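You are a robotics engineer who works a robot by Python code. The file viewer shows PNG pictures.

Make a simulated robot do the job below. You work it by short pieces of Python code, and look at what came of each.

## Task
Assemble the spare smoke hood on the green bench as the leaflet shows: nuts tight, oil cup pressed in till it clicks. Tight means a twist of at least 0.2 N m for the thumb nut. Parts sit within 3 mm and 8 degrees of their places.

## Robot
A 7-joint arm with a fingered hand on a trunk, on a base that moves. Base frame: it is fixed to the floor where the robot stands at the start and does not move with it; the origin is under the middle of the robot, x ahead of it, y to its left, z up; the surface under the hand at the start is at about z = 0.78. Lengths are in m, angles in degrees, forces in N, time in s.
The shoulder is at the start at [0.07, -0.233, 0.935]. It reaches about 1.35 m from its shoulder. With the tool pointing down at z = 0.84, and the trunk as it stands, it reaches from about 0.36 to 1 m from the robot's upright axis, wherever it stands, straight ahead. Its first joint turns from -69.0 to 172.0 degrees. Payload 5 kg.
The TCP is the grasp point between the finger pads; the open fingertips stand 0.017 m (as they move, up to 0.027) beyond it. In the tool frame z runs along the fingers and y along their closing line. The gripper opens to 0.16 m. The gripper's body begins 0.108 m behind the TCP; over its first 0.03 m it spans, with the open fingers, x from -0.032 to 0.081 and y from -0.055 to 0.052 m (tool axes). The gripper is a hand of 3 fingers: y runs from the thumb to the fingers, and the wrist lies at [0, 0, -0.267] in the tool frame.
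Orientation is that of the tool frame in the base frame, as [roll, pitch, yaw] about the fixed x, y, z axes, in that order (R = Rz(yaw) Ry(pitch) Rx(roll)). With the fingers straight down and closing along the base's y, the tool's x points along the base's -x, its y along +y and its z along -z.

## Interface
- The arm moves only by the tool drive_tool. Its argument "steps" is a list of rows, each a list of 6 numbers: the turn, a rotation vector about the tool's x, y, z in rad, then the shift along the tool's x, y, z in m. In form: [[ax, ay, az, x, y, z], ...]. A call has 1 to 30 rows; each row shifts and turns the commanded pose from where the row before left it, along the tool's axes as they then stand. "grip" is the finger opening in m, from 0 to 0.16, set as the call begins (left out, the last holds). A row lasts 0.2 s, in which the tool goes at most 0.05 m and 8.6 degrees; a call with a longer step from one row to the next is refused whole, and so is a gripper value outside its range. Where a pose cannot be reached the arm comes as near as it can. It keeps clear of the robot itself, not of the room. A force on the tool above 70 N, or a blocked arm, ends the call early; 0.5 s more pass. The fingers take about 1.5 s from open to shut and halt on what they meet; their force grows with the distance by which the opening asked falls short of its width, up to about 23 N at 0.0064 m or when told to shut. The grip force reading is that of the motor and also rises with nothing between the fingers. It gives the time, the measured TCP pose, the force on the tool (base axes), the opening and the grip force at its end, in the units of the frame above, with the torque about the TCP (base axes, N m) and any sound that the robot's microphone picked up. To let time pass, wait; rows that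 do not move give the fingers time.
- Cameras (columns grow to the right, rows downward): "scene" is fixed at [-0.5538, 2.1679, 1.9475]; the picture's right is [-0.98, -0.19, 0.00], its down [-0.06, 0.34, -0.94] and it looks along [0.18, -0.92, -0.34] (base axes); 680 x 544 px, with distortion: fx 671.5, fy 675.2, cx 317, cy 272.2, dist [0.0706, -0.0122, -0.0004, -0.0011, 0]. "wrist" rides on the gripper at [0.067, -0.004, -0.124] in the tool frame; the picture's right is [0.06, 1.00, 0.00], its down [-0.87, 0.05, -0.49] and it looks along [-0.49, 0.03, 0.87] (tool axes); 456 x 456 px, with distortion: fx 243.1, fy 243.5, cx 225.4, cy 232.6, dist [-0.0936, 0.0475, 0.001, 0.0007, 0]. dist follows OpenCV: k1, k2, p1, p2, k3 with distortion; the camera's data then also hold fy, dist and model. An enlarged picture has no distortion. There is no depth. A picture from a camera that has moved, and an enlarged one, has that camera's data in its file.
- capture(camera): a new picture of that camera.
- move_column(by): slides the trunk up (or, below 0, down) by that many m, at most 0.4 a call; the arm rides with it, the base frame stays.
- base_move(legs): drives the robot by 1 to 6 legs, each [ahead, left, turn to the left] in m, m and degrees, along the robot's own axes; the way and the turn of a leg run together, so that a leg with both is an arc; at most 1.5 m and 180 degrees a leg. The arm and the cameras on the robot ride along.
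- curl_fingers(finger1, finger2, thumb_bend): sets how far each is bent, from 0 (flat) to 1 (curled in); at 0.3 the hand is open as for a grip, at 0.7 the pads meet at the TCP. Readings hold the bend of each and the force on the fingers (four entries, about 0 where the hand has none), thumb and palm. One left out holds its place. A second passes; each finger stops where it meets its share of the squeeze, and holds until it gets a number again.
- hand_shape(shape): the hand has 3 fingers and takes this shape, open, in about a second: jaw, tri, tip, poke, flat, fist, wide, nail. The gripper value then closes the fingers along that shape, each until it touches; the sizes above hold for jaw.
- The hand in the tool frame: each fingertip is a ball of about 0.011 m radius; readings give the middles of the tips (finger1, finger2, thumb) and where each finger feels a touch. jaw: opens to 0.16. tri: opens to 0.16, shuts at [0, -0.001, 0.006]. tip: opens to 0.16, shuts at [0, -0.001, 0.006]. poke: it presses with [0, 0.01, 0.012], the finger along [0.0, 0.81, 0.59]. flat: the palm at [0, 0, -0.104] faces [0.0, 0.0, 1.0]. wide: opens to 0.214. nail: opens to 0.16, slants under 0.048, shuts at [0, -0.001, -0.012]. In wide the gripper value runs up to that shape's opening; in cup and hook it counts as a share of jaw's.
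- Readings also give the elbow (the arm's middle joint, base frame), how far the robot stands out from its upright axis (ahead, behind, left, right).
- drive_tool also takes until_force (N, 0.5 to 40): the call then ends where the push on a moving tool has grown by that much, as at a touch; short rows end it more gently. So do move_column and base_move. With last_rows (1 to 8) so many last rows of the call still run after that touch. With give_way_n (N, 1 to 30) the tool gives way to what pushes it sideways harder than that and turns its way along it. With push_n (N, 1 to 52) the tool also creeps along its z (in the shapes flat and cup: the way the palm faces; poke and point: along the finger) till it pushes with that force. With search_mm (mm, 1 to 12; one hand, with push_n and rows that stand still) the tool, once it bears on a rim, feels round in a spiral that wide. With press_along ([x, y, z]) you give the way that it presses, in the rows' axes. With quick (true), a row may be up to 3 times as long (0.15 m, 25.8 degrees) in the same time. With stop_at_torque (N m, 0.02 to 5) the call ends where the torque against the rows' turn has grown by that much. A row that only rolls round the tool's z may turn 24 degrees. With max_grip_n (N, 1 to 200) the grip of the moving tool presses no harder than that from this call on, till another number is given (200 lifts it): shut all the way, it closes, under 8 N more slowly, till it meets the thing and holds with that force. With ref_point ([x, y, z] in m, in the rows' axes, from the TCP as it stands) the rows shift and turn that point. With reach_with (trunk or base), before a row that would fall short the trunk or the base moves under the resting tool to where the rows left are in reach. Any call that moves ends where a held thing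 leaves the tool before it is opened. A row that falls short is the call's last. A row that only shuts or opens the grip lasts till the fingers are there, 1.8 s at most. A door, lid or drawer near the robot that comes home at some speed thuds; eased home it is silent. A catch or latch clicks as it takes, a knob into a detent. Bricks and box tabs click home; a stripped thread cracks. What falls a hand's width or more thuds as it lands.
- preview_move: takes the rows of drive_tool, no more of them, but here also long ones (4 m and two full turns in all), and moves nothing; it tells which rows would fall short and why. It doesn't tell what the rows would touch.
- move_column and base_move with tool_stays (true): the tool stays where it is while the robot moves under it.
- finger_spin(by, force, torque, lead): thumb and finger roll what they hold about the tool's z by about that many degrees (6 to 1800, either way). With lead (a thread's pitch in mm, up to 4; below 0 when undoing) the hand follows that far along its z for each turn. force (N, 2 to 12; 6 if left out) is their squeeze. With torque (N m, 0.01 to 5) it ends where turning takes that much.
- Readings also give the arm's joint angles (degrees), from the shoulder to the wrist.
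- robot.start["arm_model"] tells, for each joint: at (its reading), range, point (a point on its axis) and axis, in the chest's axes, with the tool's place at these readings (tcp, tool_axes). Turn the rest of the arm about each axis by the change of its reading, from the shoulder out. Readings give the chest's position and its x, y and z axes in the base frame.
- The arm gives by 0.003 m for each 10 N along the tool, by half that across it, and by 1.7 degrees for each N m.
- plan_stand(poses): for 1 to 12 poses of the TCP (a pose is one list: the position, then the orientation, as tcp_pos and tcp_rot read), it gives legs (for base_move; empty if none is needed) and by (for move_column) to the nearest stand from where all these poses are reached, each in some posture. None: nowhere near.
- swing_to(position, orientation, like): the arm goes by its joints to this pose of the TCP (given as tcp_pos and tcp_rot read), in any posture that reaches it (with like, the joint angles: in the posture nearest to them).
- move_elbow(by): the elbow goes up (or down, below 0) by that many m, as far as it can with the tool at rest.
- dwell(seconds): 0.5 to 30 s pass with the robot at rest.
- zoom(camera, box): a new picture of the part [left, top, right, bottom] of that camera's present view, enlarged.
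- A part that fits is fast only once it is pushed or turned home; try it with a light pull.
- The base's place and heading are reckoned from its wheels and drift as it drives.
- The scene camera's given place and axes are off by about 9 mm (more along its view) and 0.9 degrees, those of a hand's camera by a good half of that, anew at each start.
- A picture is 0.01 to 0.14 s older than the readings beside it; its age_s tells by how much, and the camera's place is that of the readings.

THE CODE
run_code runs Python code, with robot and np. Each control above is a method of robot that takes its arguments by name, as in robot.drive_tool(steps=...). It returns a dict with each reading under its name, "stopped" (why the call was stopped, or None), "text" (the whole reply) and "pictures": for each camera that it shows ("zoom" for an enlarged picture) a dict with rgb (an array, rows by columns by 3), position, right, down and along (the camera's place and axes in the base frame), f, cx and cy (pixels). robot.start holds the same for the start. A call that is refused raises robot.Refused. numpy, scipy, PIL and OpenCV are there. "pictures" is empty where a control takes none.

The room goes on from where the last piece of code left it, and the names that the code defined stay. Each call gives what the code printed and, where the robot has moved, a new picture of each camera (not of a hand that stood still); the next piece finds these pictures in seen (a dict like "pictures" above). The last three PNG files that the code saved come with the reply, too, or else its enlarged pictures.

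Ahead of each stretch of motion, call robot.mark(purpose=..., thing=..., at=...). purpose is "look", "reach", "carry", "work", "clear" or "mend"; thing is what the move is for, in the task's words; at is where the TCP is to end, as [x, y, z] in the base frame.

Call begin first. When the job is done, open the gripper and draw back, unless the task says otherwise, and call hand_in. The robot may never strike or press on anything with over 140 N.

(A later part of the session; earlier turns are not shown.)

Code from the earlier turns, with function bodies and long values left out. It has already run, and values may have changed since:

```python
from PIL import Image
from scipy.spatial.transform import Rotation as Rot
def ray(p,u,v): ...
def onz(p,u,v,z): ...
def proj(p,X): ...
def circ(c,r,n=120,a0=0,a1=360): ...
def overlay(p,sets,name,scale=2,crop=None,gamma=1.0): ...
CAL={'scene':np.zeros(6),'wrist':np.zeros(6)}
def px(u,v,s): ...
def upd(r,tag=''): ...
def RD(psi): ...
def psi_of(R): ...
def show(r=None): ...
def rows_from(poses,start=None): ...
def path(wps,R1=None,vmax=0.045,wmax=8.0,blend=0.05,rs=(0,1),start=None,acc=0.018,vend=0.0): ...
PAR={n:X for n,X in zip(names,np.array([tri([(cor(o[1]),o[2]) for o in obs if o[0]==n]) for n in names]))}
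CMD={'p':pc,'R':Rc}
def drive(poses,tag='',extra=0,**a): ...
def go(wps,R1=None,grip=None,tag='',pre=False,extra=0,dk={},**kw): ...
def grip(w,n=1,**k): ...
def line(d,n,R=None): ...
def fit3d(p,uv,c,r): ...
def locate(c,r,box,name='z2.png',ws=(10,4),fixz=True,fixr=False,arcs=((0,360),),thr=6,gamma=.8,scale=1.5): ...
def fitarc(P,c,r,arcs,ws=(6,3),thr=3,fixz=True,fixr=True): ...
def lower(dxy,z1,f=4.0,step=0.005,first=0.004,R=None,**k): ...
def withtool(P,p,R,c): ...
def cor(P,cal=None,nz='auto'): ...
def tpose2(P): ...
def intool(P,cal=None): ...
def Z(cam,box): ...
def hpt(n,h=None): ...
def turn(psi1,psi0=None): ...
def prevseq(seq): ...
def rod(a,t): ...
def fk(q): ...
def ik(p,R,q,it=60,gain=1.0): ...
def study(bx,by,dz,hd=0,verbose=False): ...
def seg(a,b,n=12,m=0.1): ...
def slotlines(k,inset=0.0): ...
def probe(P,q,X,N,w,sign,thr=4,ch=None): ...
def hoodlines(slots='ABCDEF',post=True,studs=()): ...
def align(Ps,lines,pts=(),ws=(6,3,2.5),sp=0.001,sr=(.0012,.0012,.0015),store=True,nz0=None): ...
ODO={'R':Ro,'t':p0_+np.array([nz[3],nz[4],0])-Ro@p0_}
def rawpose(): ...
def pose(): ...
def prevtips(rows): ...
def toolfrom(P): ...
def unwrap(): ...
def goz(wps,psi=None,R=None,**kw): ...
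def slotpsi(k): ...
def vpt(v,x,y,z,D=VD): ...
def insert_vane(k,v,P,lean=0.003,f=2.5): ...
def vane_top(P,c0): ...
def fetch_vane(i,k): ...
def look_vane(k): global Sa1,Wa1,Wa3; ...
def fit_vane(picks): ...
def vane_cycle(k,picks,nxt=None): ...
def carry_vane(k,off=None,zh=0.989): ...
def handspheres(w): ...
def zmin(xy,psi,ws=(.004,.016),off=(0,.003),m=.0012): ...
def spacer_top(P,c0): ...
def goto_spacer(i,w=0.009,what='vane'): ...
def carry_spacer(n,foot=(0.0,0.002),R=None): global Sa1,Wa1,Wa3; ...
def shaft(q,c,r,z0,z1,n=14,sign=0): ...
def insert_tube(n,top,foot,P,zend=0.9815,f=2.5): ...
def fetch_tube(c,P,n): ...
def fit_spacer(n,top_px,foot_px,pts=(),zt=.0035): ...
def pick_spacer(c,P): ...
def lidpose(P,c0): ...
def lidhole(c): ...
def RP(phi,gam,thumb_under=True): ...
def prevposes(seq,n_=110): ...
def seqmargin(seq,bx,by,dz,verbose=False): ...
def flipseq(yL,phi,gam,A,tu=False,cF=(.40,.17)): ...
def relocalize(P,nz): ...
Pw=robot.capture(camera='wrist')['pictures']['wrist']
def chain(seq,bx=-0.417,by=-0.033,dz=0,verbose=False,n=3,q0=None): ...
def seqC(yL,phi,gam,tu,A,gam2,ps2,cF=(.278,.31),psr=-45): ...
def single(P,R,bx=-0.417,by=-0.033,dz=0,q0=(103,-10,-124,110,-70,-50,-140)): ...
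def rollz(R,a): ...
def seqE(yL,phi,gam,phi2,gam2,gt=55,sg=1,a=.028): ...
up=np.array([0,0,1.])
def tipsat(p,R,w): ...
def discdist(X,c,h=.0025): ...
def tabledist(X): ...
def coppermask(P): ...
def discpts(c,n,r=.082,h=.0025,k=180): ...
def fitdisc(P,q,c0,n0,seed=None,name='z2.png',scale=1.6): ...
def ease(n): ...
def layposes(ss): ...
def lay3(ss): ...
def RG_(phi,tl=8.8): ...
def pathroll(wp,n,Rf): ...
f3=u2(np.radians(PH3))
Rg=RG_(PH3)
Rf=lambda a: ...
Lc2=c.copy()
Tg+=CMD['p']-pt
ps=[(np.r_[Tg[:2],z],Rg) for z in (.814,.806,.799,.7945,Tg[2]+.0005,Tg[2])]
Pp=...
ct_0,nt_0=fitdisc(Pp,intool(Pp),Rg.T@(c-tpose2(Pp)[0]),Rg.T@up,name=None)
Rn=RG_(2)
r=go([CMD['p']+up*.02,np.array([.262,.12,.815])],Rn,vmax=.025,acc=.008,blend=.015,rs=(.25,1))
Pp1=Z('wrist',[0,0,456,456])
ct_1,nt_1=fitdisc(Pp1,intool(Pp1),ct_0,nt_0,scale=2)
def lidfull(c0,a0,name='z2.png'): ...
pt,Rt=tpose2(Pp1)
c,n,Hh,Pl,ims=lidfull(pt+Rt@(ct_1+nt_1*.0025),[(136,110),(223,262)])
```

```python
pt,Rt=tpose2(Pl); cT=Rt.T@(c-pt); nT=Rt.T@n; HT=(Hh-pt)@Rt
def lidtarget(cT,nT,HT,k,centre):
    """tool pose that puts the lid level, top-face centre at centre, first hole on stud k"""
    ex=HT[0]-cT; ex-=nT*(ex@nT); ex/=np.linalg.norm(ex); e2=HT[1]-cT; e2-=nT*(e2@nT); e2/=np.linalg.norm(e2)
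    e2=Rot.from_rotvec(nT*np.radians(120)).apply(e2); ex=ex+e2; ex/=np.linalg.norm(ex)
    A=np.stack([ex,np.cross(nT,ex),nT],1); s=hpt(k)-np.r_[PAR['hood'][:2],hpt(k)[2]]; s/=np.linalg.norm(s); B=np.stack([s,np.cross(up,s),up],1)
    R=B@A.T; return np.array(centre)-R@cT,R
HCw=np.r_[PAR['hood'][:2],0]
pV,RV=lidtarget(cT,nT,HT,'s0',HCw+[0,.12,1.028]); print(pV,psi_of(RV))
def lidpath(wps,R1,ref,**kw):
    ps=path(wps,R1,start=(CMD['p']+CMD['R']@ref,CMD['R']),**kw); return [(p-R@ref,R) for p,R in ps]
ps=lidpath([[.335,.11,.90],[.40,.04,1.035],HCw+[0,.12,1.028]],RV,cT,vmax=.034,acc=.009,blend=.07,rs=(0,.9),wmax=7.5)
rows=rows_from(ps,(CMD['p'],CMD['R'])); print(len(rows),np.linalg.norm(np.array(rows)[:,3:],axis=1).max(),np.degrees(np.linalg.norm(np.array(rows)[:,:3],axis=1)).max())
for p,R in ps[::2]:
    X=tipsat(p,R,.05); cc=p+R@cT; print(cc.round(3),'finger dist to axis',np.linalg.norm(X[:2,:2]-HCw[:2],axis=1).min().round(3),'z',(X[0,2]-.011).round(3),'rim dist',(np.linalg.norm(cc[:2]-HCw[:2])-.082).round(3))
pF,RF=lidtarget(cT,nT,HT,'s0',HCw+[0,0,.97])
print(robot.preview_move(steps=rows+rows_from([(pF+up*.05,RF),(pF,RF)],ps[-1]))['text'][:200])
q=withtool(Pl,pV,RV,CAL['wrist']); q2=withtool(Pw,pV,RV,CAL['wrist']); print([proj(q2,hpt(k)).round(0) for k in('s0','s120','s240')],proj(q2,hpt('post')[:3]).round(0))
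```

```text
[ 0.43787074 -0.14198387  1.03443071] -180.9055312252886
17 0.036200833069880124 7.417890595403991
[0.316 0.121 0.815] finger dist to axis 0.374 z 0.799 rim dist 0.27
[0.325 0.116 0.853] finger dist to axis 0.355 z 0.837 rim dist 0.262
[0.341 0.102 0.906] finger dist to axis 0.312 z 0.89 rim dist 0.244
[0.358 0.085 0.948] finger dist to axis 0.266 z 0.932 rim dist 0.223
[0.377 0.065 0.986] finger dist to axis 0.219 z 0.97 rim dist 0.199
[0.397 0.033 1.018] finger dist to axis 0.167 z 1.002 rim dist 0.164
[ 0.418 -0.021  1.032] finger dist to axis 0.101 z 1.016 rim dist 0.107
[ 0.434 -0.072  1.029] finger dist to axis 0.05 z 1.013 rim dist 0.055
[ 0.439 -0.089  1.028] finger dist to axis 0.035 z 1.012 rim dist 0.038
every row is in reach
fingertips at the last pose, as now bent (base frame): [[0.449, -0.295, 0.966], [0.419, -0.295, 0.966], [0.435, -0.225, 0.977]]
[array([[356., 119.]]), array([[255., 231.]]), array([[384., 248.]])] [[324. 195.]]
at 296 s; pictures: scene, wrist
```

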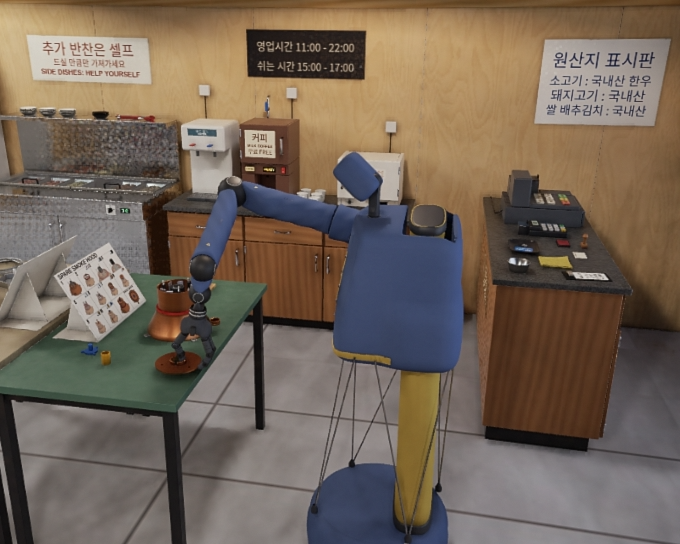

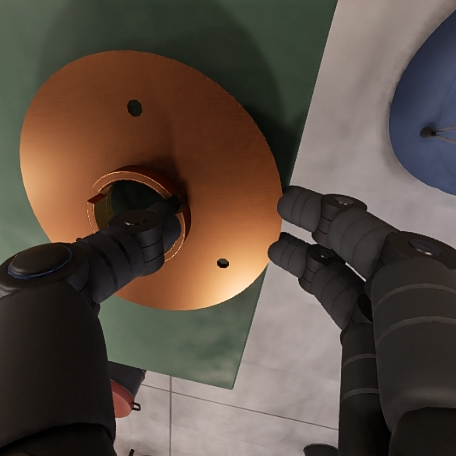

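```python
via=HCw+[0,.10,1.02]; pV,RV=lidtarget(cT,nT,HT,'s0',via)
ps=lidpath([[.335,.11,.90],[.40,.04,1.03],via],RV,cT,vmax=.032,acc=.008,blend=.07,rs=(0,.9),wmax=7.3)
robot.mark(purpose='carry',thing='lid',at=[float(v) for v in (pF-ODO['t']).round(3)])
r=drive(ps,'lidcarry'); unwrap()
pt,Rt=pose(); c,n,Hh,Pl,ims=lidfull(pt+Rt@cT,[(136,110),(223,262)],name='h0.png')
Ph=Z('wrist',[255,60,425,230]); overlay(cor(Ph),[circ(hpt('s0'),.003,30),circ(hpt('post')[:3],PAR['hood'][11],40),circ(np.r_[HCw[:2],.9645],.078,200)],'z2.png',2,gamma=.8)
```

```text
t 300.5 pos [0.4352, -0.1601, 1.0261] rot [-171.8, 0.0, -0.6] F [-0.4, 0.6, -2.3] T [-0.16, -0.04, 0.03] w 0.0491 gf 20.0 stopped None
   tips [[0.0149, 0.0354, 0.0063], [-0.0157, 0.0351, 0.0056], [-0.0004, -0.0365, 0.0052]] ff [9.2, 9.4, 0.1, 0.0, 18.2, 0.0] q [124.9, 25.7, -126.6, 91.6, -60.5, 33.7, -113.1] {'touch': [[0.0127, 0.0276, 0.0072], [-0.0132, 0.027, 0.0068], [0.001, -0.0286, 0.0031]], "joints allow a turn about the tool's z of": [290.0, -70.0]}
   cmd [ 0.4379 -0.162   1.0264] psi -180.9
   hole [ 0.4972 -0.1098  1.0203] r 0.004 res 0.8 dist 0.0579 ang -1.14
   hole [ 0.4086 -0.1583  1.0195] r 0.004 res 0.66 dist 0.0584 ang -121.7
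   lid [ 0.4393 -0.1087  1.02  ] tilt [-0.33 -0.3 ] res 0.08 in tool [ 0.0004 -0.0514  0.0141]
at 301 s; pictures: scene, wrist, h0.png, z2.png
```

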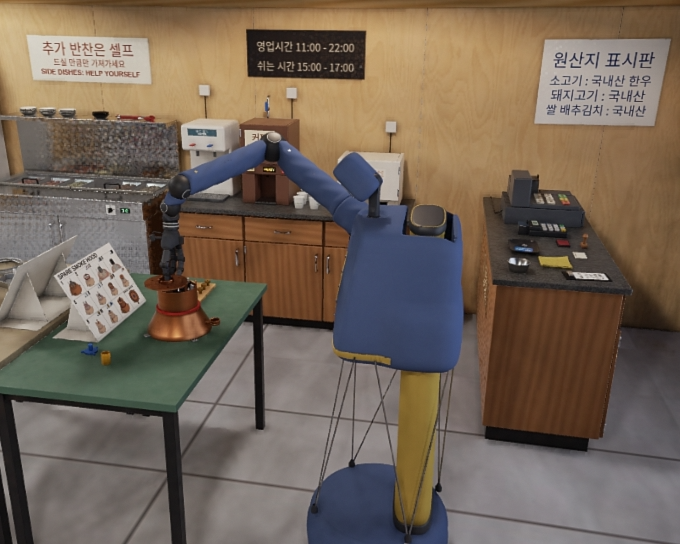

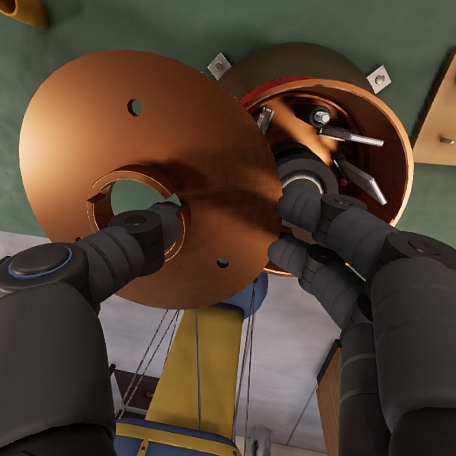

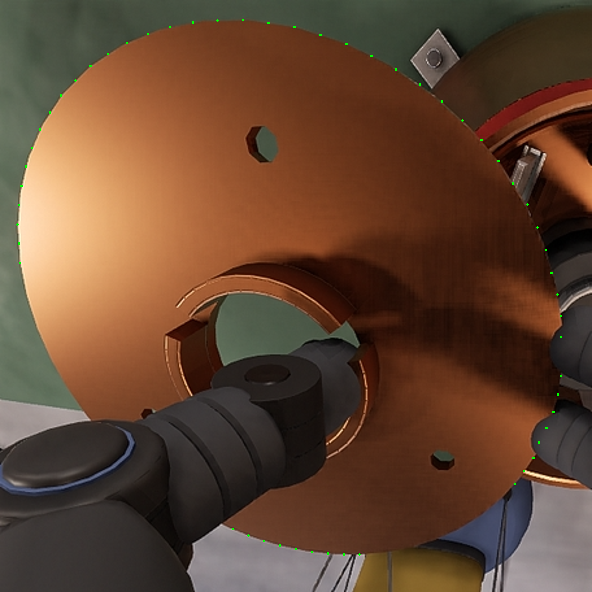

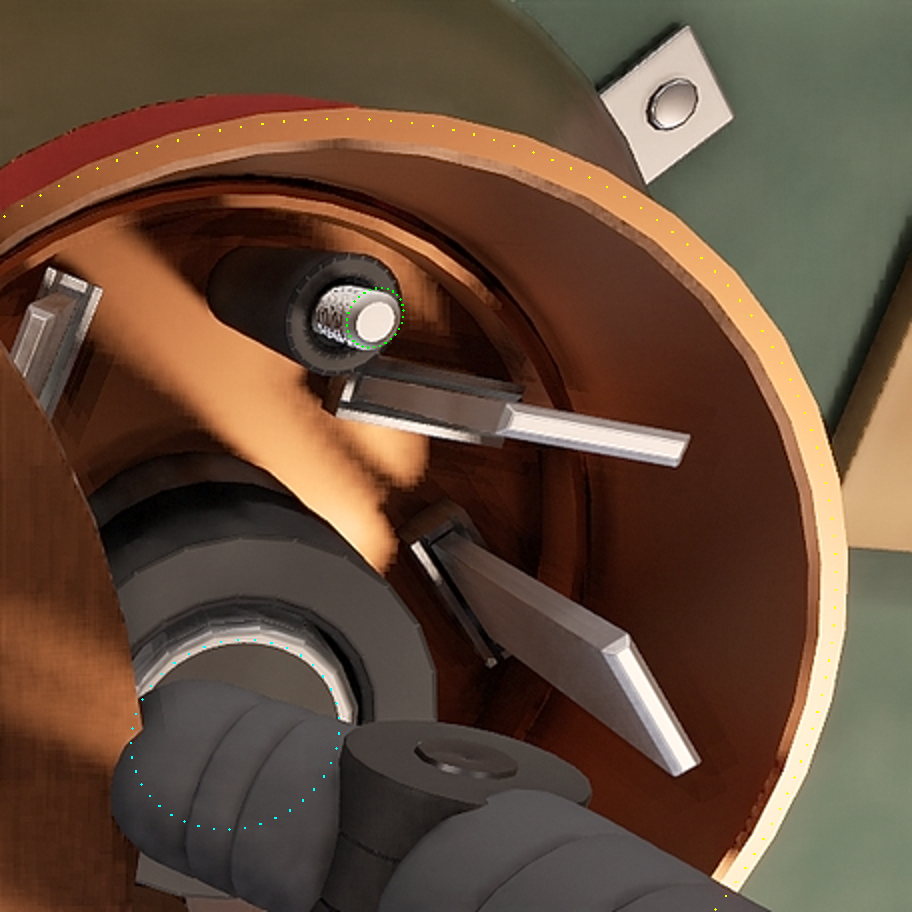

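```python
pt,Rt=tpose2(Pl); cT=Rt.T@(c-pt); nT2=Rt.T@n; nT=(nT+nT2)/np.linalg.norm(nT+nT2); HT=(Hh-pt)@Rt
s0=onz(cor(Ph),*px(374.3,321,2),hpt('s0')[2]); d=s0-hpt('s0'); print('stud offset',d.round(4),'cmd-pt',(CMD['p']-pt).round(4),np.degrees(Rot.from_matrix(CMD['R']@Rt.T).as_rotvec()).round(2))
OFFL=d+(CMD['p']-pt)
pA,RA=lidtarget(cT,nT,HT,'s0',HCw+[0,0,.994]); print(pA,psi_of(RA))
ps=lidpath([HCw+OFFL+[0,0,1.014],HCw+OFFL+[0,0,.9938]],RA,cT,vmax=.025,acc=.007,blend=.014,rs=(0,.6))
print(np.array([p+R@cT for p,R in ps]).round(4))
r=drive(ps,'lidover')
pt,Rt=pose(); Ph=Z('wrist',[98,72,174,148]); q=cor(Ph); pt,Rt=tpose2(Ph)
overlay(q,[circ(hpt('s0'),.002,30),circ(pt+Rt@HT[0],.004,40)],'z2.png',1.5,gamma=.55)
Pz=Z('scene',[140,255,215,315]); Image.fromarray(Pz['rgb']).save('z3.png')
```

```text
stud offset [-0.0003  0.      0.    ] cmd-pt [-0.0003 -0.0004 -0.0002] [ 0.06  0.25 -0.01]
[ 0.43778407 -0.26197126  1.00079487] -180.66155624314737
[[ 0.439  -0.1139  1.0195]
 [ 0.4389 -0.1257  1.0188]
 [ 0.4387 -0.1444  1.0177]
 [ 0.4385 -0.1692  1.0162]
 [ 0.4383 -0.1935  1.0147]
 [ 0.4382 -0.208   1.0073]
 [ 0.4382 -0.2094  0.997 ]
 [ 0.4382 -0.2094  0.9936]]
t 302.5 pos [0.434, -0.263, 1.0004] rot [-171.9, 0.1, -0.3] F [-0.7, -0.1, -2.7] T [-0.18, -0.01, 0.02] w 0.0491 gf 20.1 stopped None
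   tips [[0.0149, 0.0354, 0.0063], [-0.0157, 0.0351, 0.0056], [-0.0004, -0.0365, 0.0052]] ff [9.2, 9.4, 0.0, 0.0, 18.3, 0.1] q [123.6, 33.3, -127.7, 92.0, -63.8, 31.2, -122.0] {'touch': [[0.013, 0.0272, 0.0067], [-0.0134, 0.0274, 0.0066], [0.0007, -0.0278, 0.0031]], "joints allow a turn about the tool's z of": [300.0, -50.0]}
   cmd [ 0.4372 -0.2623  1.0004] psi -180.7
at 303 s; pictures: scene, wrist, z2.png, z3.png
```

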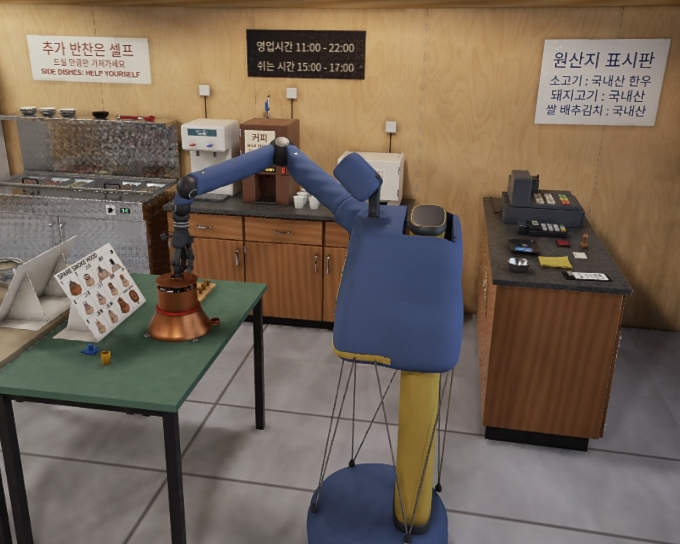

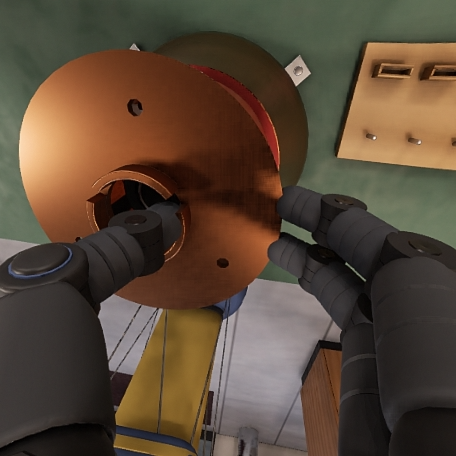

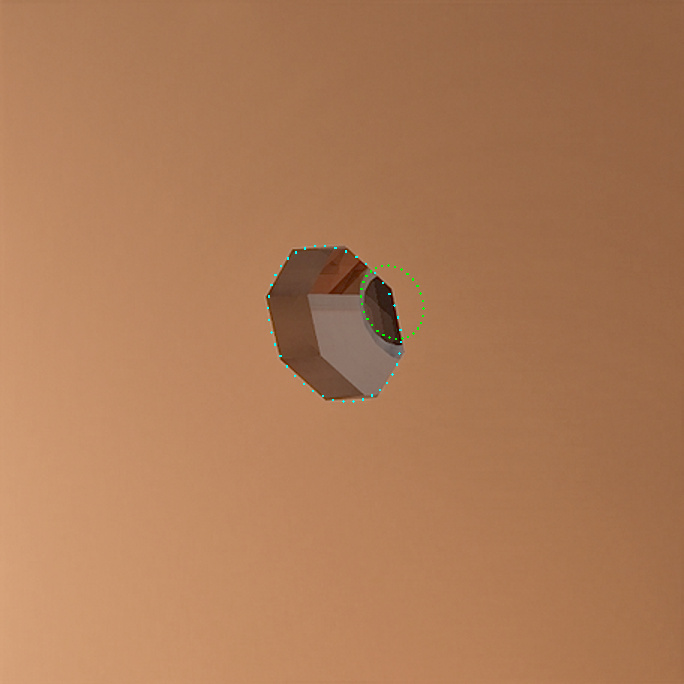

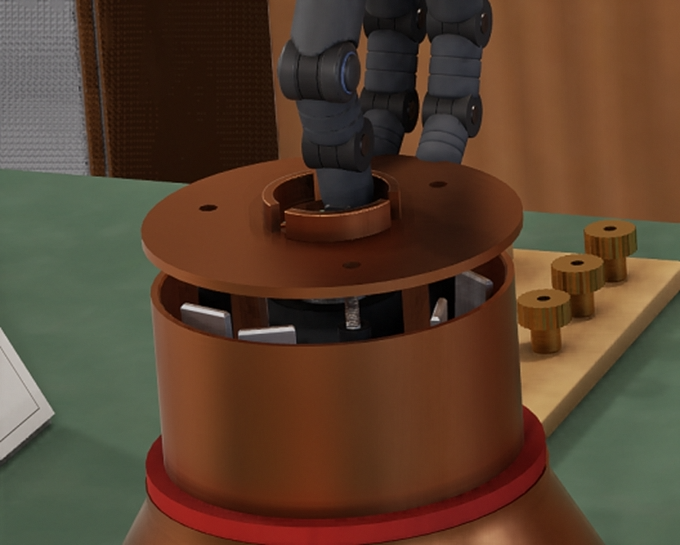

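```python
r=lower([-.0002,0],.9755,f=3.5,step=.004,first=.003)
pt,Rt=pose(); c,n,Hh,Pl,ims=lidfull(pt+Rt@cT,[],name='z2.png')
Pz=Z('scene',[140,255,215,315]); Image.fromarray(Pz['rgb']).save('z3.png')
```

```text
t 304.7 pos [0.4344, -0.2612, 0.9776] rot [-171.9, 0.1, -0.2] F [-1.0, 0.5, -1.1] T [-0.13, 0.01, 0.0] w 0.0488 gf 19.9 stopped stopped in row 7: the force on the tool changed by as much as was asked; the commanded pose now lies on the row's line, as far along as the tool got
   tips [[0.0149, 0.0354, 0.0063], [-0.0143, 0.0337, 0.0065], [-0.0004, -0.0365, 0.0052]] ff [9.2, 9.5, 0.0, 0.0, 18.5, 0.0] q [120.2, 34.4, -124.5, 91.9, -65.6, 28.2, -122.7] {'touch': [[0.0127, 0.0268, 0.0063], [-0.013, 0.0266, 0.0071], [0.001, -0.0287, 0.0032]], "joints allow a turn about the tool's z of": [300.0, -60.0], 'stopped in row 7': "the force on the tool changed by as much as was asked; the commanded pose now lies on the row's line, as far along as the tool got"}
   cmd [ 0.4374 -0.2621  0.9769] psi -180.6
   lid [ 0.4381 -0.209   0.9707] tilt [-0.04 -0.11] res 0.06 in tool [ 0.0003 -0.0516  0.0138]
at 305 s; pictures: scene, wrist, z2.png, z3.png
```

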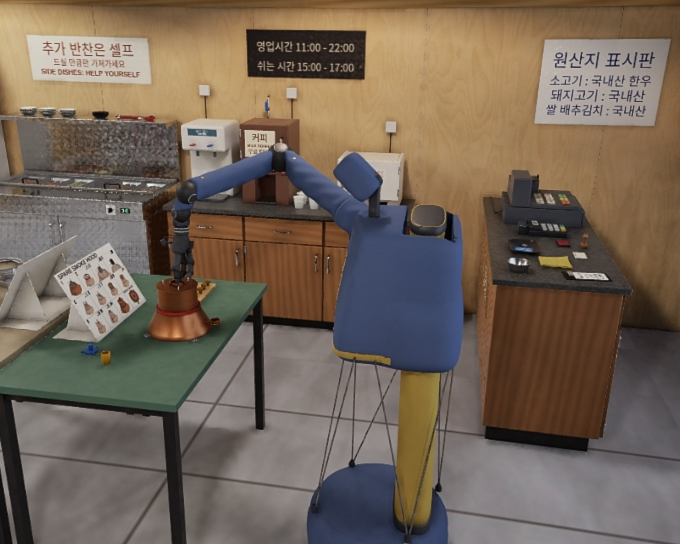

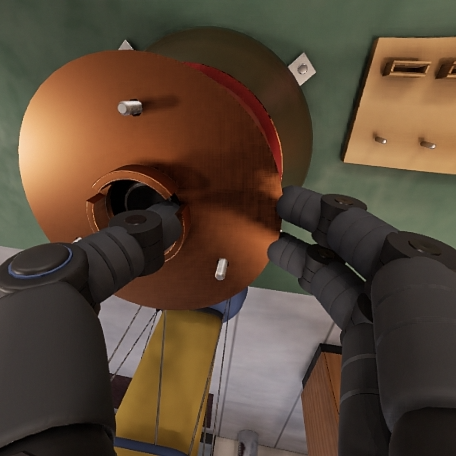

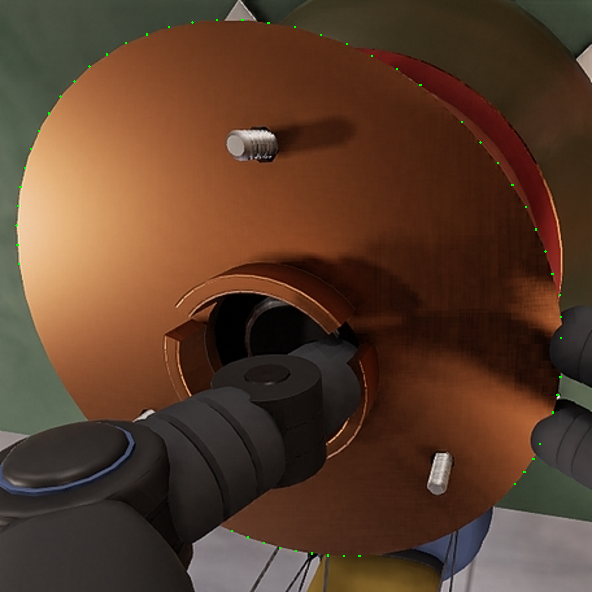

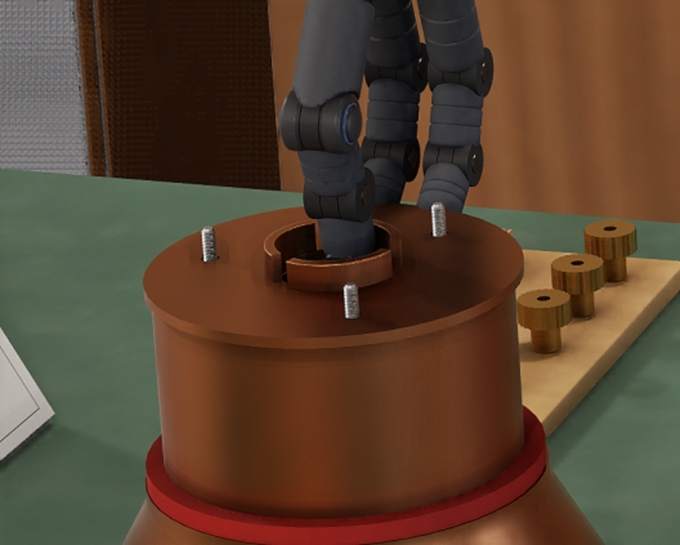

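```python
robot.mark(purpose='clear',thing='lid',at=[0.434,-0.27,1.04])
p0=CMD['p'].copy(); R=CMD['R']
ps=[(p0,R)]*2+path([p0+up*.035,p0+up*.06+[0,-.02,0]],RD(172),start=(p0,R),vmax=.02,acc=.008,blend=.015,rs=(.45,1))
r=drive(ps,'release',grip=0.068); unwrap()
Pl2=Z('wrist',[0,0,456,456])
if not r['stopped']:
    robot.mark(purpose='reach',thing='thumb nut',at=[0.469,-0.556,0.822])
    r=upd(robot.hand_shape(shape='tip'),'shape'); show(); print(r['text'][:900])
    Pz=Z('scene',[120,215,240,315]); Image.fromarray(Pz['rgb']).save('z3.png')
```

```text
t 307.8 pos [0.432, -0.2809, 1.0375] rot [-179.9, 0.0, -7.7] F [0.5, 0.8, 0.2] T [0.04, 0.02, 0.06] w 0.0679 gf 0.0 stopped None
   tips [[0.0145, 0.0436, 0.0048], [-0.0154, 0.0447, 0.006], [0.0001, -0.0452, 0.0053]] ff [0.0, 0.0, 0.1, 0.0, 0.0, 0.0] q [124.9, 30.9, -125.5, 90.0, -74.0, 29.2, -118.1] {"joints allow a turn about the tool's z of": [290.0, -60.0]}
   cmd [ 0.4374 -0.2821  1.0369] psi -188.0
t 308.7 pos [0.4321, -0.2808, 1.0374] rot [-179.9, 0.1, -7.7] F [0.7, 0.8, 0.2] T [0.02, 0.02, -0.01] w 0.16 gf 0.0 stopped None
   tips [[0.0153, 0.0895, 0.007], [-0.0152, 0.0897, 0.007], [-0.0001, -0.0902, 0.0063]] ff [0.0, 0.1, 0.0, 0.0, 0.0, 0.0] q [124.9, 30.9, -125.5, 90.0, -74.0, 29.2, -118.2] {}
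time_s: 308.7
tcp_pos: [0.4321, -0.2808, 1.0374]
tcp_rot: [-179.9, 0.1, -7.7]
wrist_force: [0.7, 0.8, 0.2]
wrist_torque: [0.02, 0.02, -0.01]
grip_width: 0.16
finger_force: 0.0
shape: tip
bend: [0.3, 0.3, 0.31]
finger forces: [0.0, 0.1, 0.0, 0.0, 0.0, 0.0]
fingertips: [[0.0153, 0.0895, 0.007], [-0.0152, 0.0897, 0.007], [-0.0001, -0.0902, 0.0063]]
joint angles: [124.9, 30.9, -125.5, 90.0, -74.0, 29.2, -118.2]
elbow: [0.0773, -0.5289, 1.4752]
trunk travel left (down, up): [-0.597, 0.343]
robot x, y, heading: [-0.4167, -0.0334, 0.3]
stands out: [0.938, 0.28, 0.28, 0.602]
chest position: [-0.4088, -0.0388, 1.2059]
chest axes: [[1.0, 0.0036, -0.0049], [-0.0035, 1.0, 0.0037], [0.0049, -0.0037, 1.0]]
at 309 s; pictures: scene, wrist, z3.png
```

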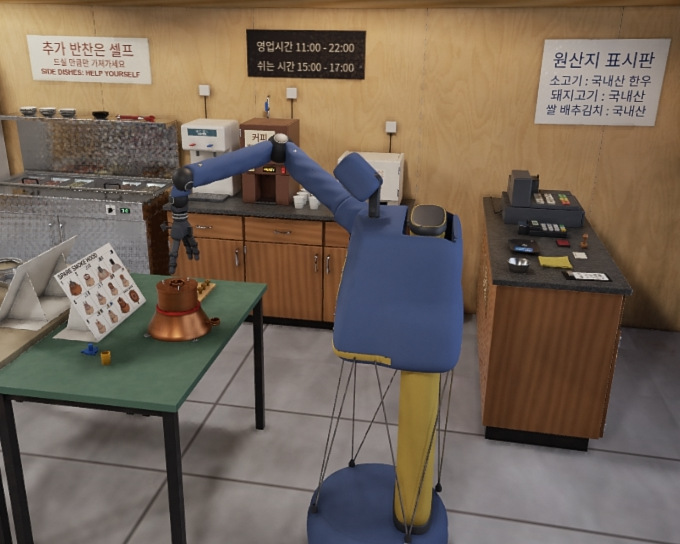

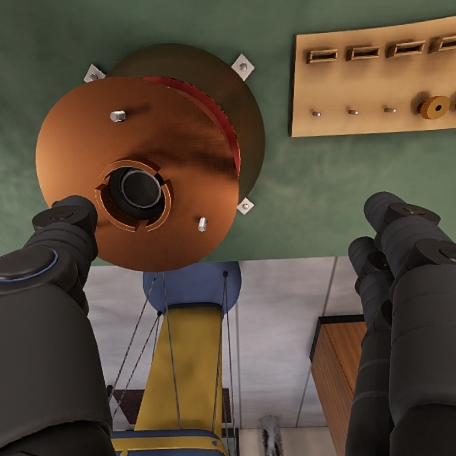

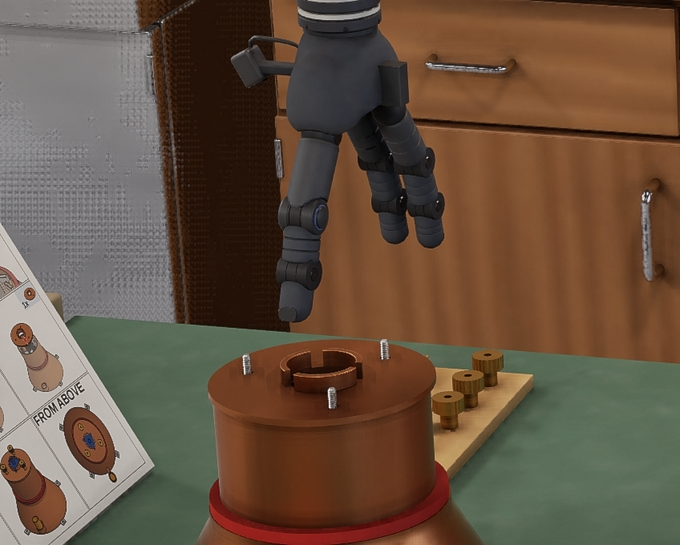

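```python
NUT=[np.array([.4737,y,.8205]) for y in(-.555,-.605,-.655)]
def overnut(k,psi,h=.026): R=RD(psi); return NUT[k]+up*h-R@np.array([0,.0025,0])
CMD['psi']=172; unwrap()
for k in range(3):
    print(k,prevposes([(np.array([.46,-.45,1.0]),RD(130)),(overnut(k,95),RD(95)),(overnut(k,95,0),RD(95))]))
print(chain([('a',CMD['p'],CMD['R']),('b',np.array([.46,-.45,1.0]),RD(130))]+[('n%d'%k,overnut(k,95,0),RD(95)) for k in range(3)],verbose=True))
```

```text
0 4 every row is in reach
1 4 every row is in reach
2 4 every row is in reach
   a [ 127.   29. -131.   89.  -70.   32. -118.] 0.0 elbow [ 0.07 -0.51  1.49]
   b [ 123.   38. -133.   81.  -73.   29.  -93.] 0.0 elbow [ 0.05 -0.59  1.44]
   n0 [ 107.   43. -129.   72.  -68.   20.  -67.] 0.0 elbow [ 0.06 -0.63  1.31]
   n1 [ 106.   45. -129.   67.  -69.   21.  -73.] 0.0 elbow [ 0.06 -0.64  1.3 ]
   n2 [ 105.   46. -129.   62.  -70.   22.  -79.] 0.0 elbow [ 0.05 -0.65  1.29]
(11, 'b', 5)
at 309 s; pictures: scene, wrist
```

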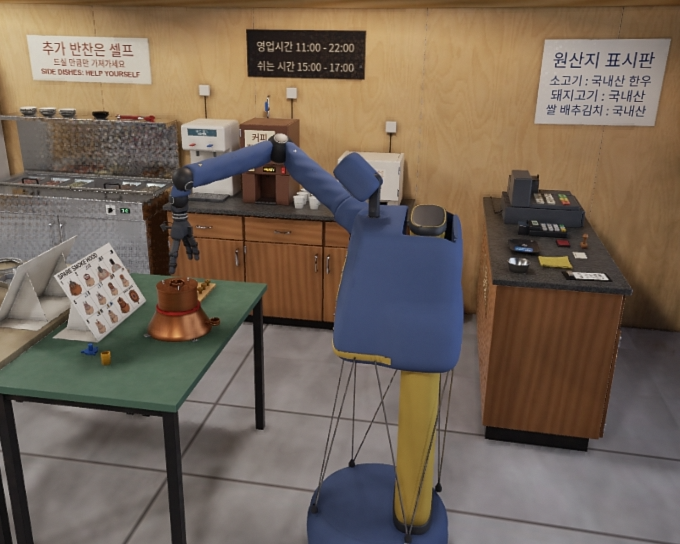

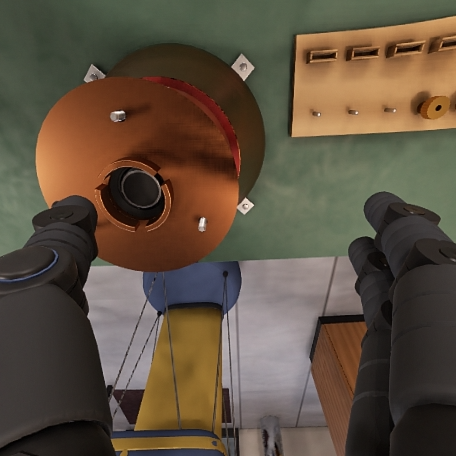

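```python
T=overnut(0,90,.028)
r=goz([[.452,-.43,1.035],T+[0,0,.07],T],psi=90,grip=0.044,vmax=.042,acc=.012,blend=[.09,.05],rs=(0,.85))
cn,rn,Pn,en=locate(NUT[0],.0145,[170,130,290,250],scale=1.8)
```

```text
t 312.4 pos [0.4716, -0.5531, 0.8475] rot [179.8, 0.0, -89.9] F [1.3, -0.4, 1.5] T [0.01, 0.03, 0.0] w 0.0436 gf 0.1 stopped None
   tips [[0.0153, 0.0317, 0.0062], [-0.0153, 0.0319, 0.0061], [0.0006, -0.0334, 0.0048]] ff [0.0, 0.0, 0.0, 0.0, 0.0, 0.1] q [109.2, 44.7, -126.6, 73.9, -71.7, 18.9, -62.0] {"joints allow a turn about the tool's z of": [240.0, -110.0]}
   cmd [ 0.4762 -0.555   0.8485] psi 90.0
   circle [ 0.474  -0.5555  0.8205] 0.0129 res 0.79 n 47 in tool [0.0017 0.0005 0.027 ]
at 312 s; pictures: scene, wrist, z2.png
```

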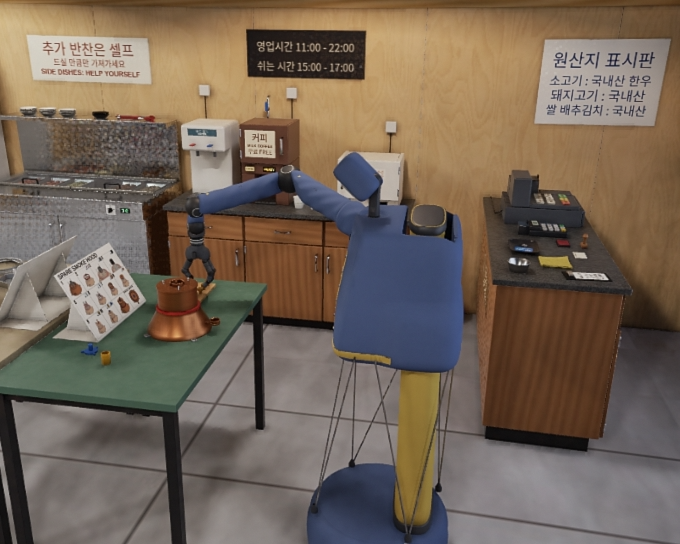

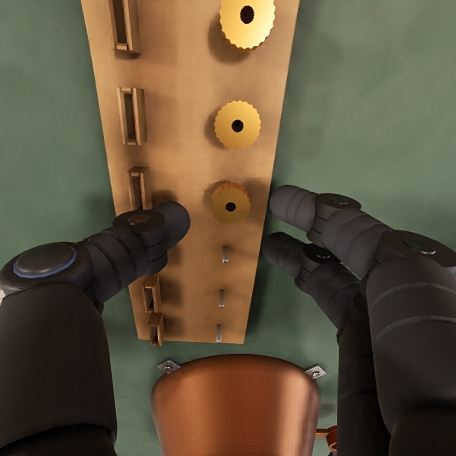

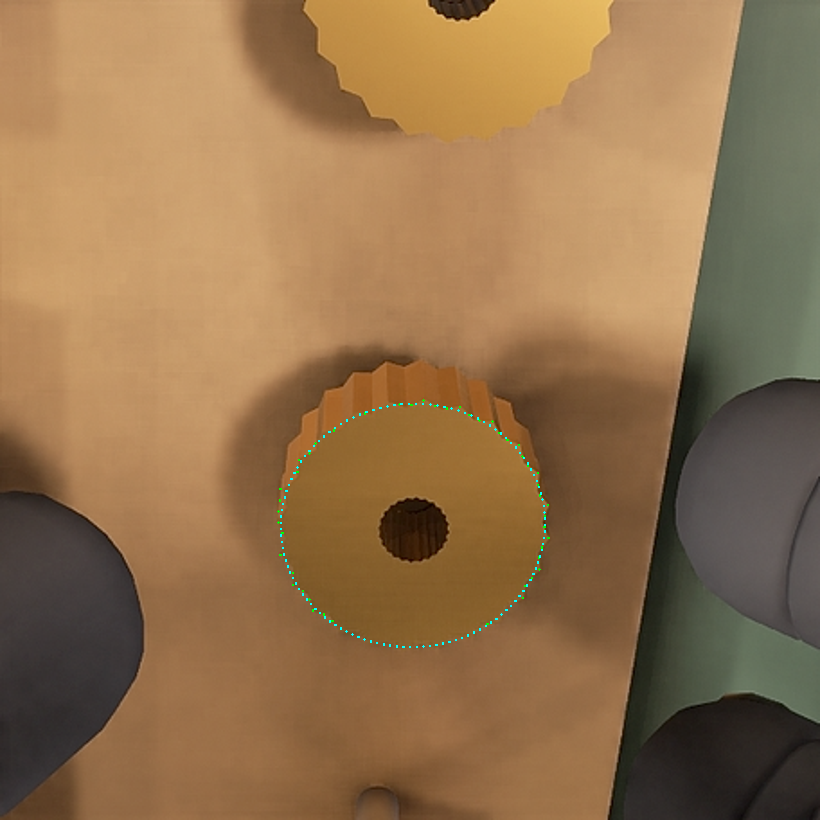

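```python
def nutbore(c0,box,name=None):
    P=Z('wrist',box); c,r_,e,m=fitarc(P,c0,.0033,[(0,360)],ws=(9,4),fixr=False); pt,Rt=tpose2(P)
    print('   bore',c.round(4),round(r_,4),'res',round(m,2),'in tool',(Rt.T@(c-pt)).round(4))
    if name: overlay(cor(P),[e,circ(c,r_)],name,1.3,gamma=.8)
    return c,P
cb,Pb=nutbore(cn,[192,168,268,244]); pt,Rt=tpose2(Pb); NUT[0]=cb.copy()
q=cor(Pw:=Z('wrist',[0,0,456,456]))
for k,(u,v) in ((1,(237.5,125.5)),(2,(247,14))):
    c0=np.array([.4738,-.5555-.05*k,.8205]); uu,vv=proj(cor(seen['wrist']),c0)[0]; print(k,uu,vv,onz(cor(seen['wrist']),u,v,.8205).round(4))
T=cb-RD(90)@np.array([0,.003,0])+(CMD['p']-pt); T[2]=.8212
r=drive([(np.r_[T[:2],z],RD(90)) for z in (.843,.834,.826,.822,T[2])],'down',grip=0.036)
if not r['stopped']:
    r=grip(0.0,1,max_grip_n=9)
    Pz=Z('wrist',[150,130,330,310]); Image.fromarray(Pz['rgb']).resize((800,800),Image.BICUBIC).save('z2.png')
```

```text
bore [ 0.4739 -0.5555  0.8205] 0.0034 res 0.27 in tool [0.0012 0.0014 0.0277]
1 237.36305600947608 125.82703144522957 [ 0.4737 -0.6057  0.8205]
2 246.55427586171945 14.448287966501113 [ 0.4736 -0.6557  0.8205]
t 314.0 pos [0.4762, -0.5555, 0.8215] rot [179.9, 0.0, -89.9] F [-0.4, 0.0, -0.5] T [-0.03, 0.04, 0.03] w 0.0363 gf 0.1 stopped None
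   tips [[0.0151, 0.0282, 0.0061], [-0.0143, 0.0293, 0.006], [-0.0006, -0.0301, 0.005]] ff [0.0, 0.1, 0.0, 0.0, 0.1, 0.1] q [107.7, 44.3, -127.5, 73.0, -69.5, 18.8, -61.9] {"joints allow a turn about the tool's z of": [240.0, -110.0]}
   cmd [ 0.4777 -0.5563  0.8212] psi 90.0
t 315.6 pos [0.4759, -0.5556, 0.8213] rot [179.8, 0.0, -89.9] F [-0.4, -0.2, -0.8] T [0.0, 0.03, 0.01] w 0.0162 gf 6.4 stopped None
   tips [[0.0146, 0.016, 0.0057], [-0.0149, 0.0196, 0.0069], [0.0004, -0.0199, 0.0039]] ff [1.7, 4.1, 0.1, 0.0, 4.3, 0.1] q [107.6, 44.3, -127.5, 73.0, -69.5, 18.8, -61.9] {'mean force': [-0.61, -0.2, 0.23], 'touch': [[0.0069, 0.0118, 0.0064], [-0.0108, 0.0123, 0.006], [-0.0014, -0.0098, 0.004]], "joints allow a turn about the tool's z of": [240.0, -110.0]}
   cmd [ 0.4777 -0.5563  0.8212] psi 90.0
at 316 s; pictures: scene, wrist, z2.png
```

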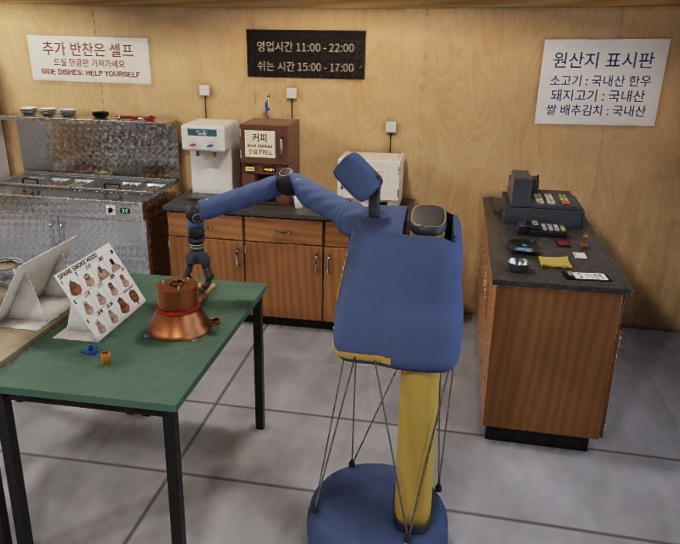

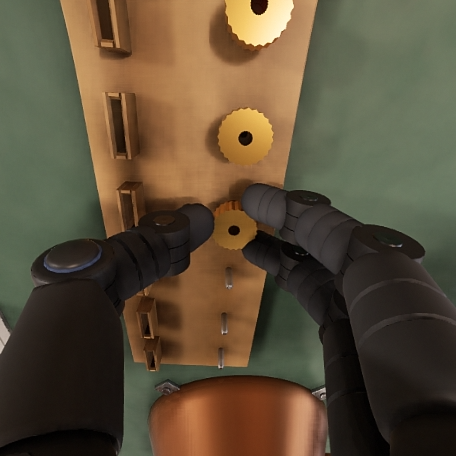

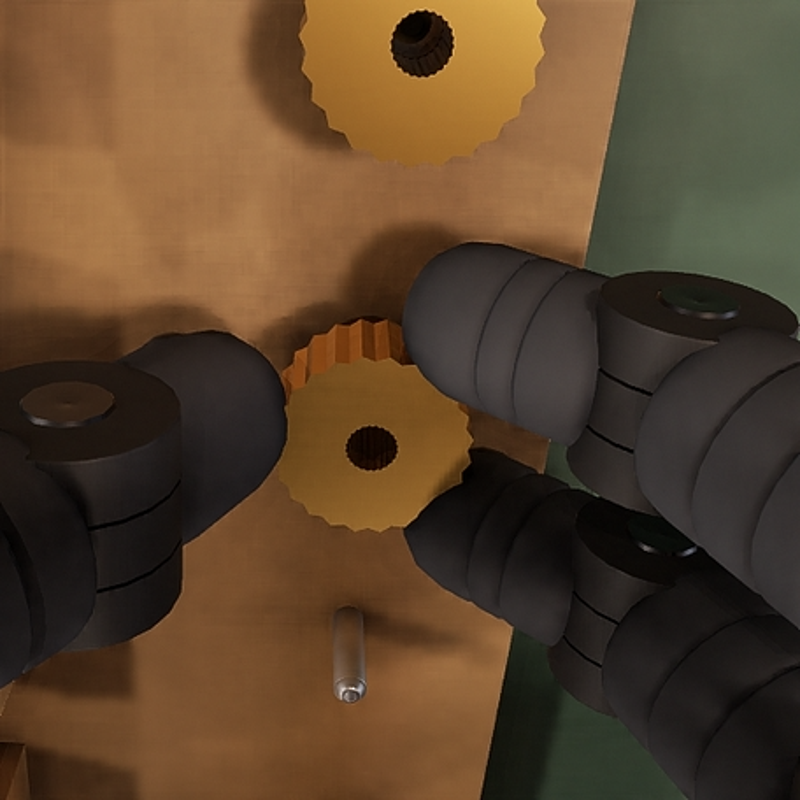

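```python
NUT[1]=np.array([.4737,-.6057,.8205]); NUT[2]=np.array([.4736,-.6557,.8205])
def tostud(k,psi,gap=.018):
    T=hpt(k)+up*(.0287+gap)-RD(psi)@np.array([0,.003,0]); p0=CMD['p'].copy()
    robot.mark(purpose='carry',thing='thumb nut',at=[float(v) for v in (T-up*(gap+.003)-ODO['t']).round(3)])
    r=drive(line([0,0,.004],1)+[(p0+up*.012,CMD['R'])],'offpeg') if False else None
    return goz([p0+up*.075,[(p0[0]+T[0])/2,-.40,1.045],T+[0,0,.012],T],psi=psi,vmax=.042,acc=.009,blend=[.04,.08,.012],rs=(.15,.9))
r=tostud('s120',119)
Pz=Z('wrist',[185,165,285,265]); pt,Rt=tpose2(Pz)
overlay(cor(Pz),[circ(hpt('s120'),.002,30),circ(pt+Rt@[0,.003,.0007],.013,60)],'z2.png',2,gamma=.8)
Pc=Z('scene',[150,245,210,305]); Image.fromarray(Pc['rgb']).save('z3.png')
```

```text
t 320.2 pos [0.4094, -0.1563, 1.0321] rot [-179.9, 0.0, -60.9] F [-0.4, 0.7, -0.8] T [-0.02, -0.02, -0.02] w 0.0163 gf 9.2 stopped None
   tips [[0.0152, 0.0148, 0.0057], [-0.0149, 0.0196, 0.0069], [0.0001, -0.0188, 0.0035]] ff [2.6, 6.0, 0.1, 0.0, 7.5, 0.1] q [123.6, 23.7, -121.4, 93.1, -71.7, 29.2, -53.1] {'touch': [[0.0073, 0.0109, 0.0069], [-0.0107, 0.0117, 0.0057], [-0.0015, -0.0098, 0.0039]], "joints allow a turn about the tool's z of": [230.0, -130.0]}
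   cmd [ 0.4134 -0.1568  1.0315] psi -241.0
at 320 s; pictures: scene, wrist, z2.png, z3.png
```

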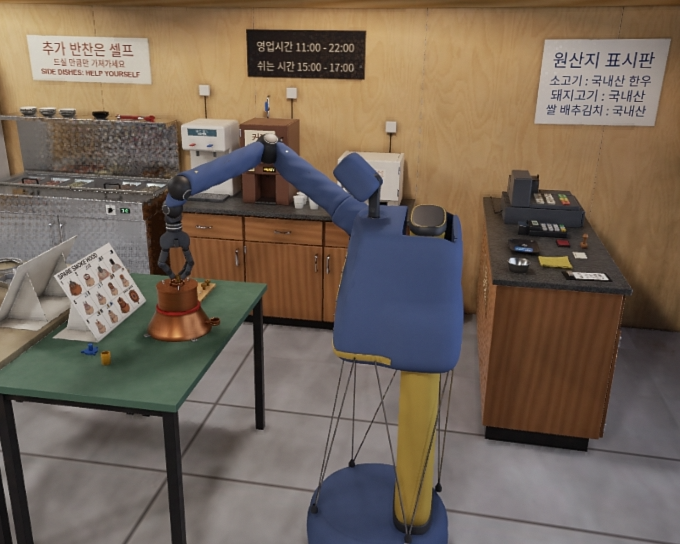

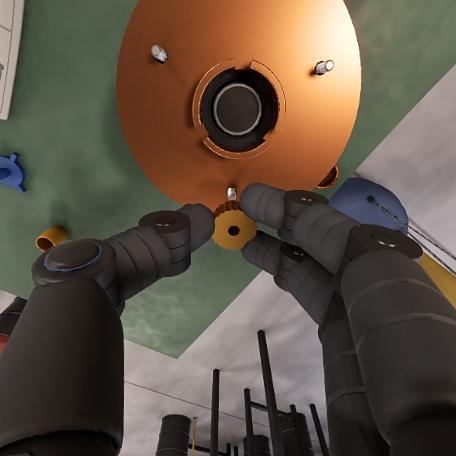

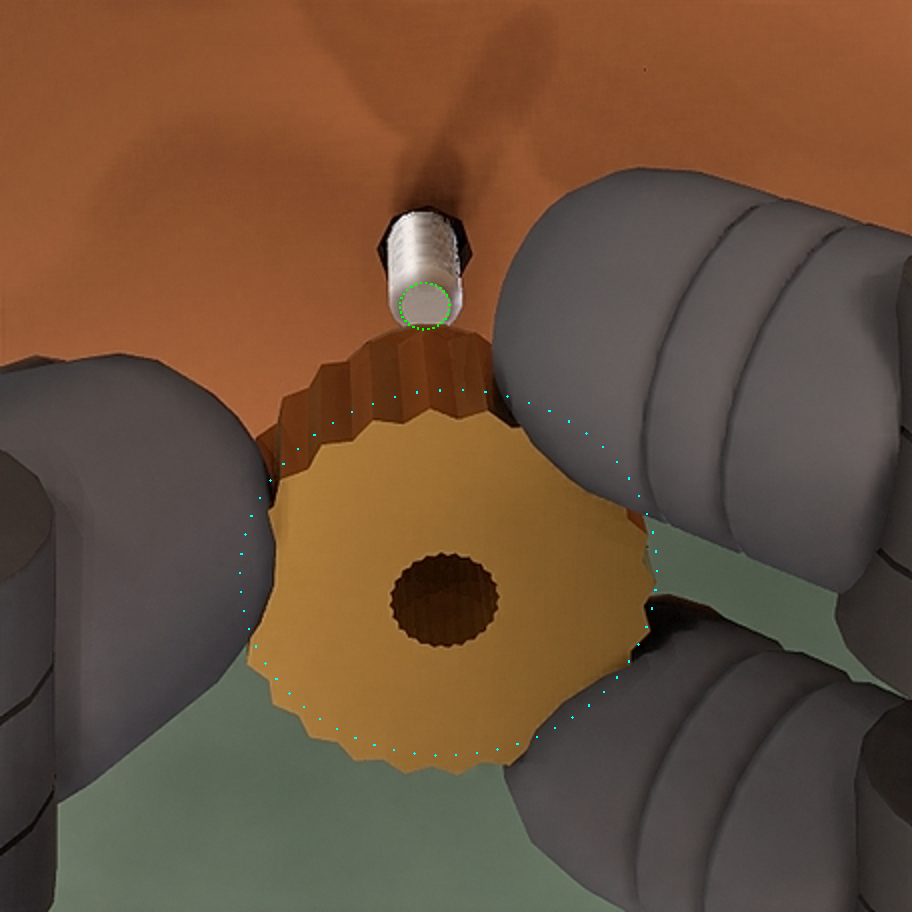

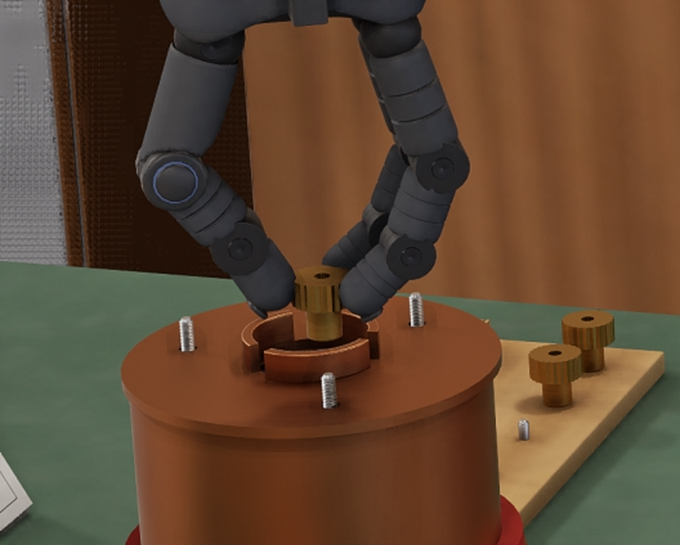

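```python
cb,Pb=nutbore(pt+Rt@[-.001,.003,.0007],[195,192,271,268]); pt,Rt=tpose2(Pb)
def nutmodel(top,ax):
    dR=Rot.align_vectors([ax],[[0,0,1.]])[0]
    return [dR.apply(circ([0,0,z],r_,50))+top for z,r_ in((0,.013),(0,.0034),(-.0135,.013),(-.028,.0075))]
Pc=Z('scene',[166,264,191,289])
overlay(cor(Pc),nutmodel(cb,up)+[circ(hpt('s120'),.002,30),circ(hpt('s120')-up*.0145,.004,30)],'z3.png',1.5,gamma=.6)
overlay(cor(Pz),nutmodel(cb,up),'z2.png',2,gamma=.7)
```

```text
bore [ 0.41   -0.1572  1.0309] 0.0033 res 0.3 in tool [-0.0014  0.0028  0.0007]
at 320 s; pictures: z3.png, z2.png
```

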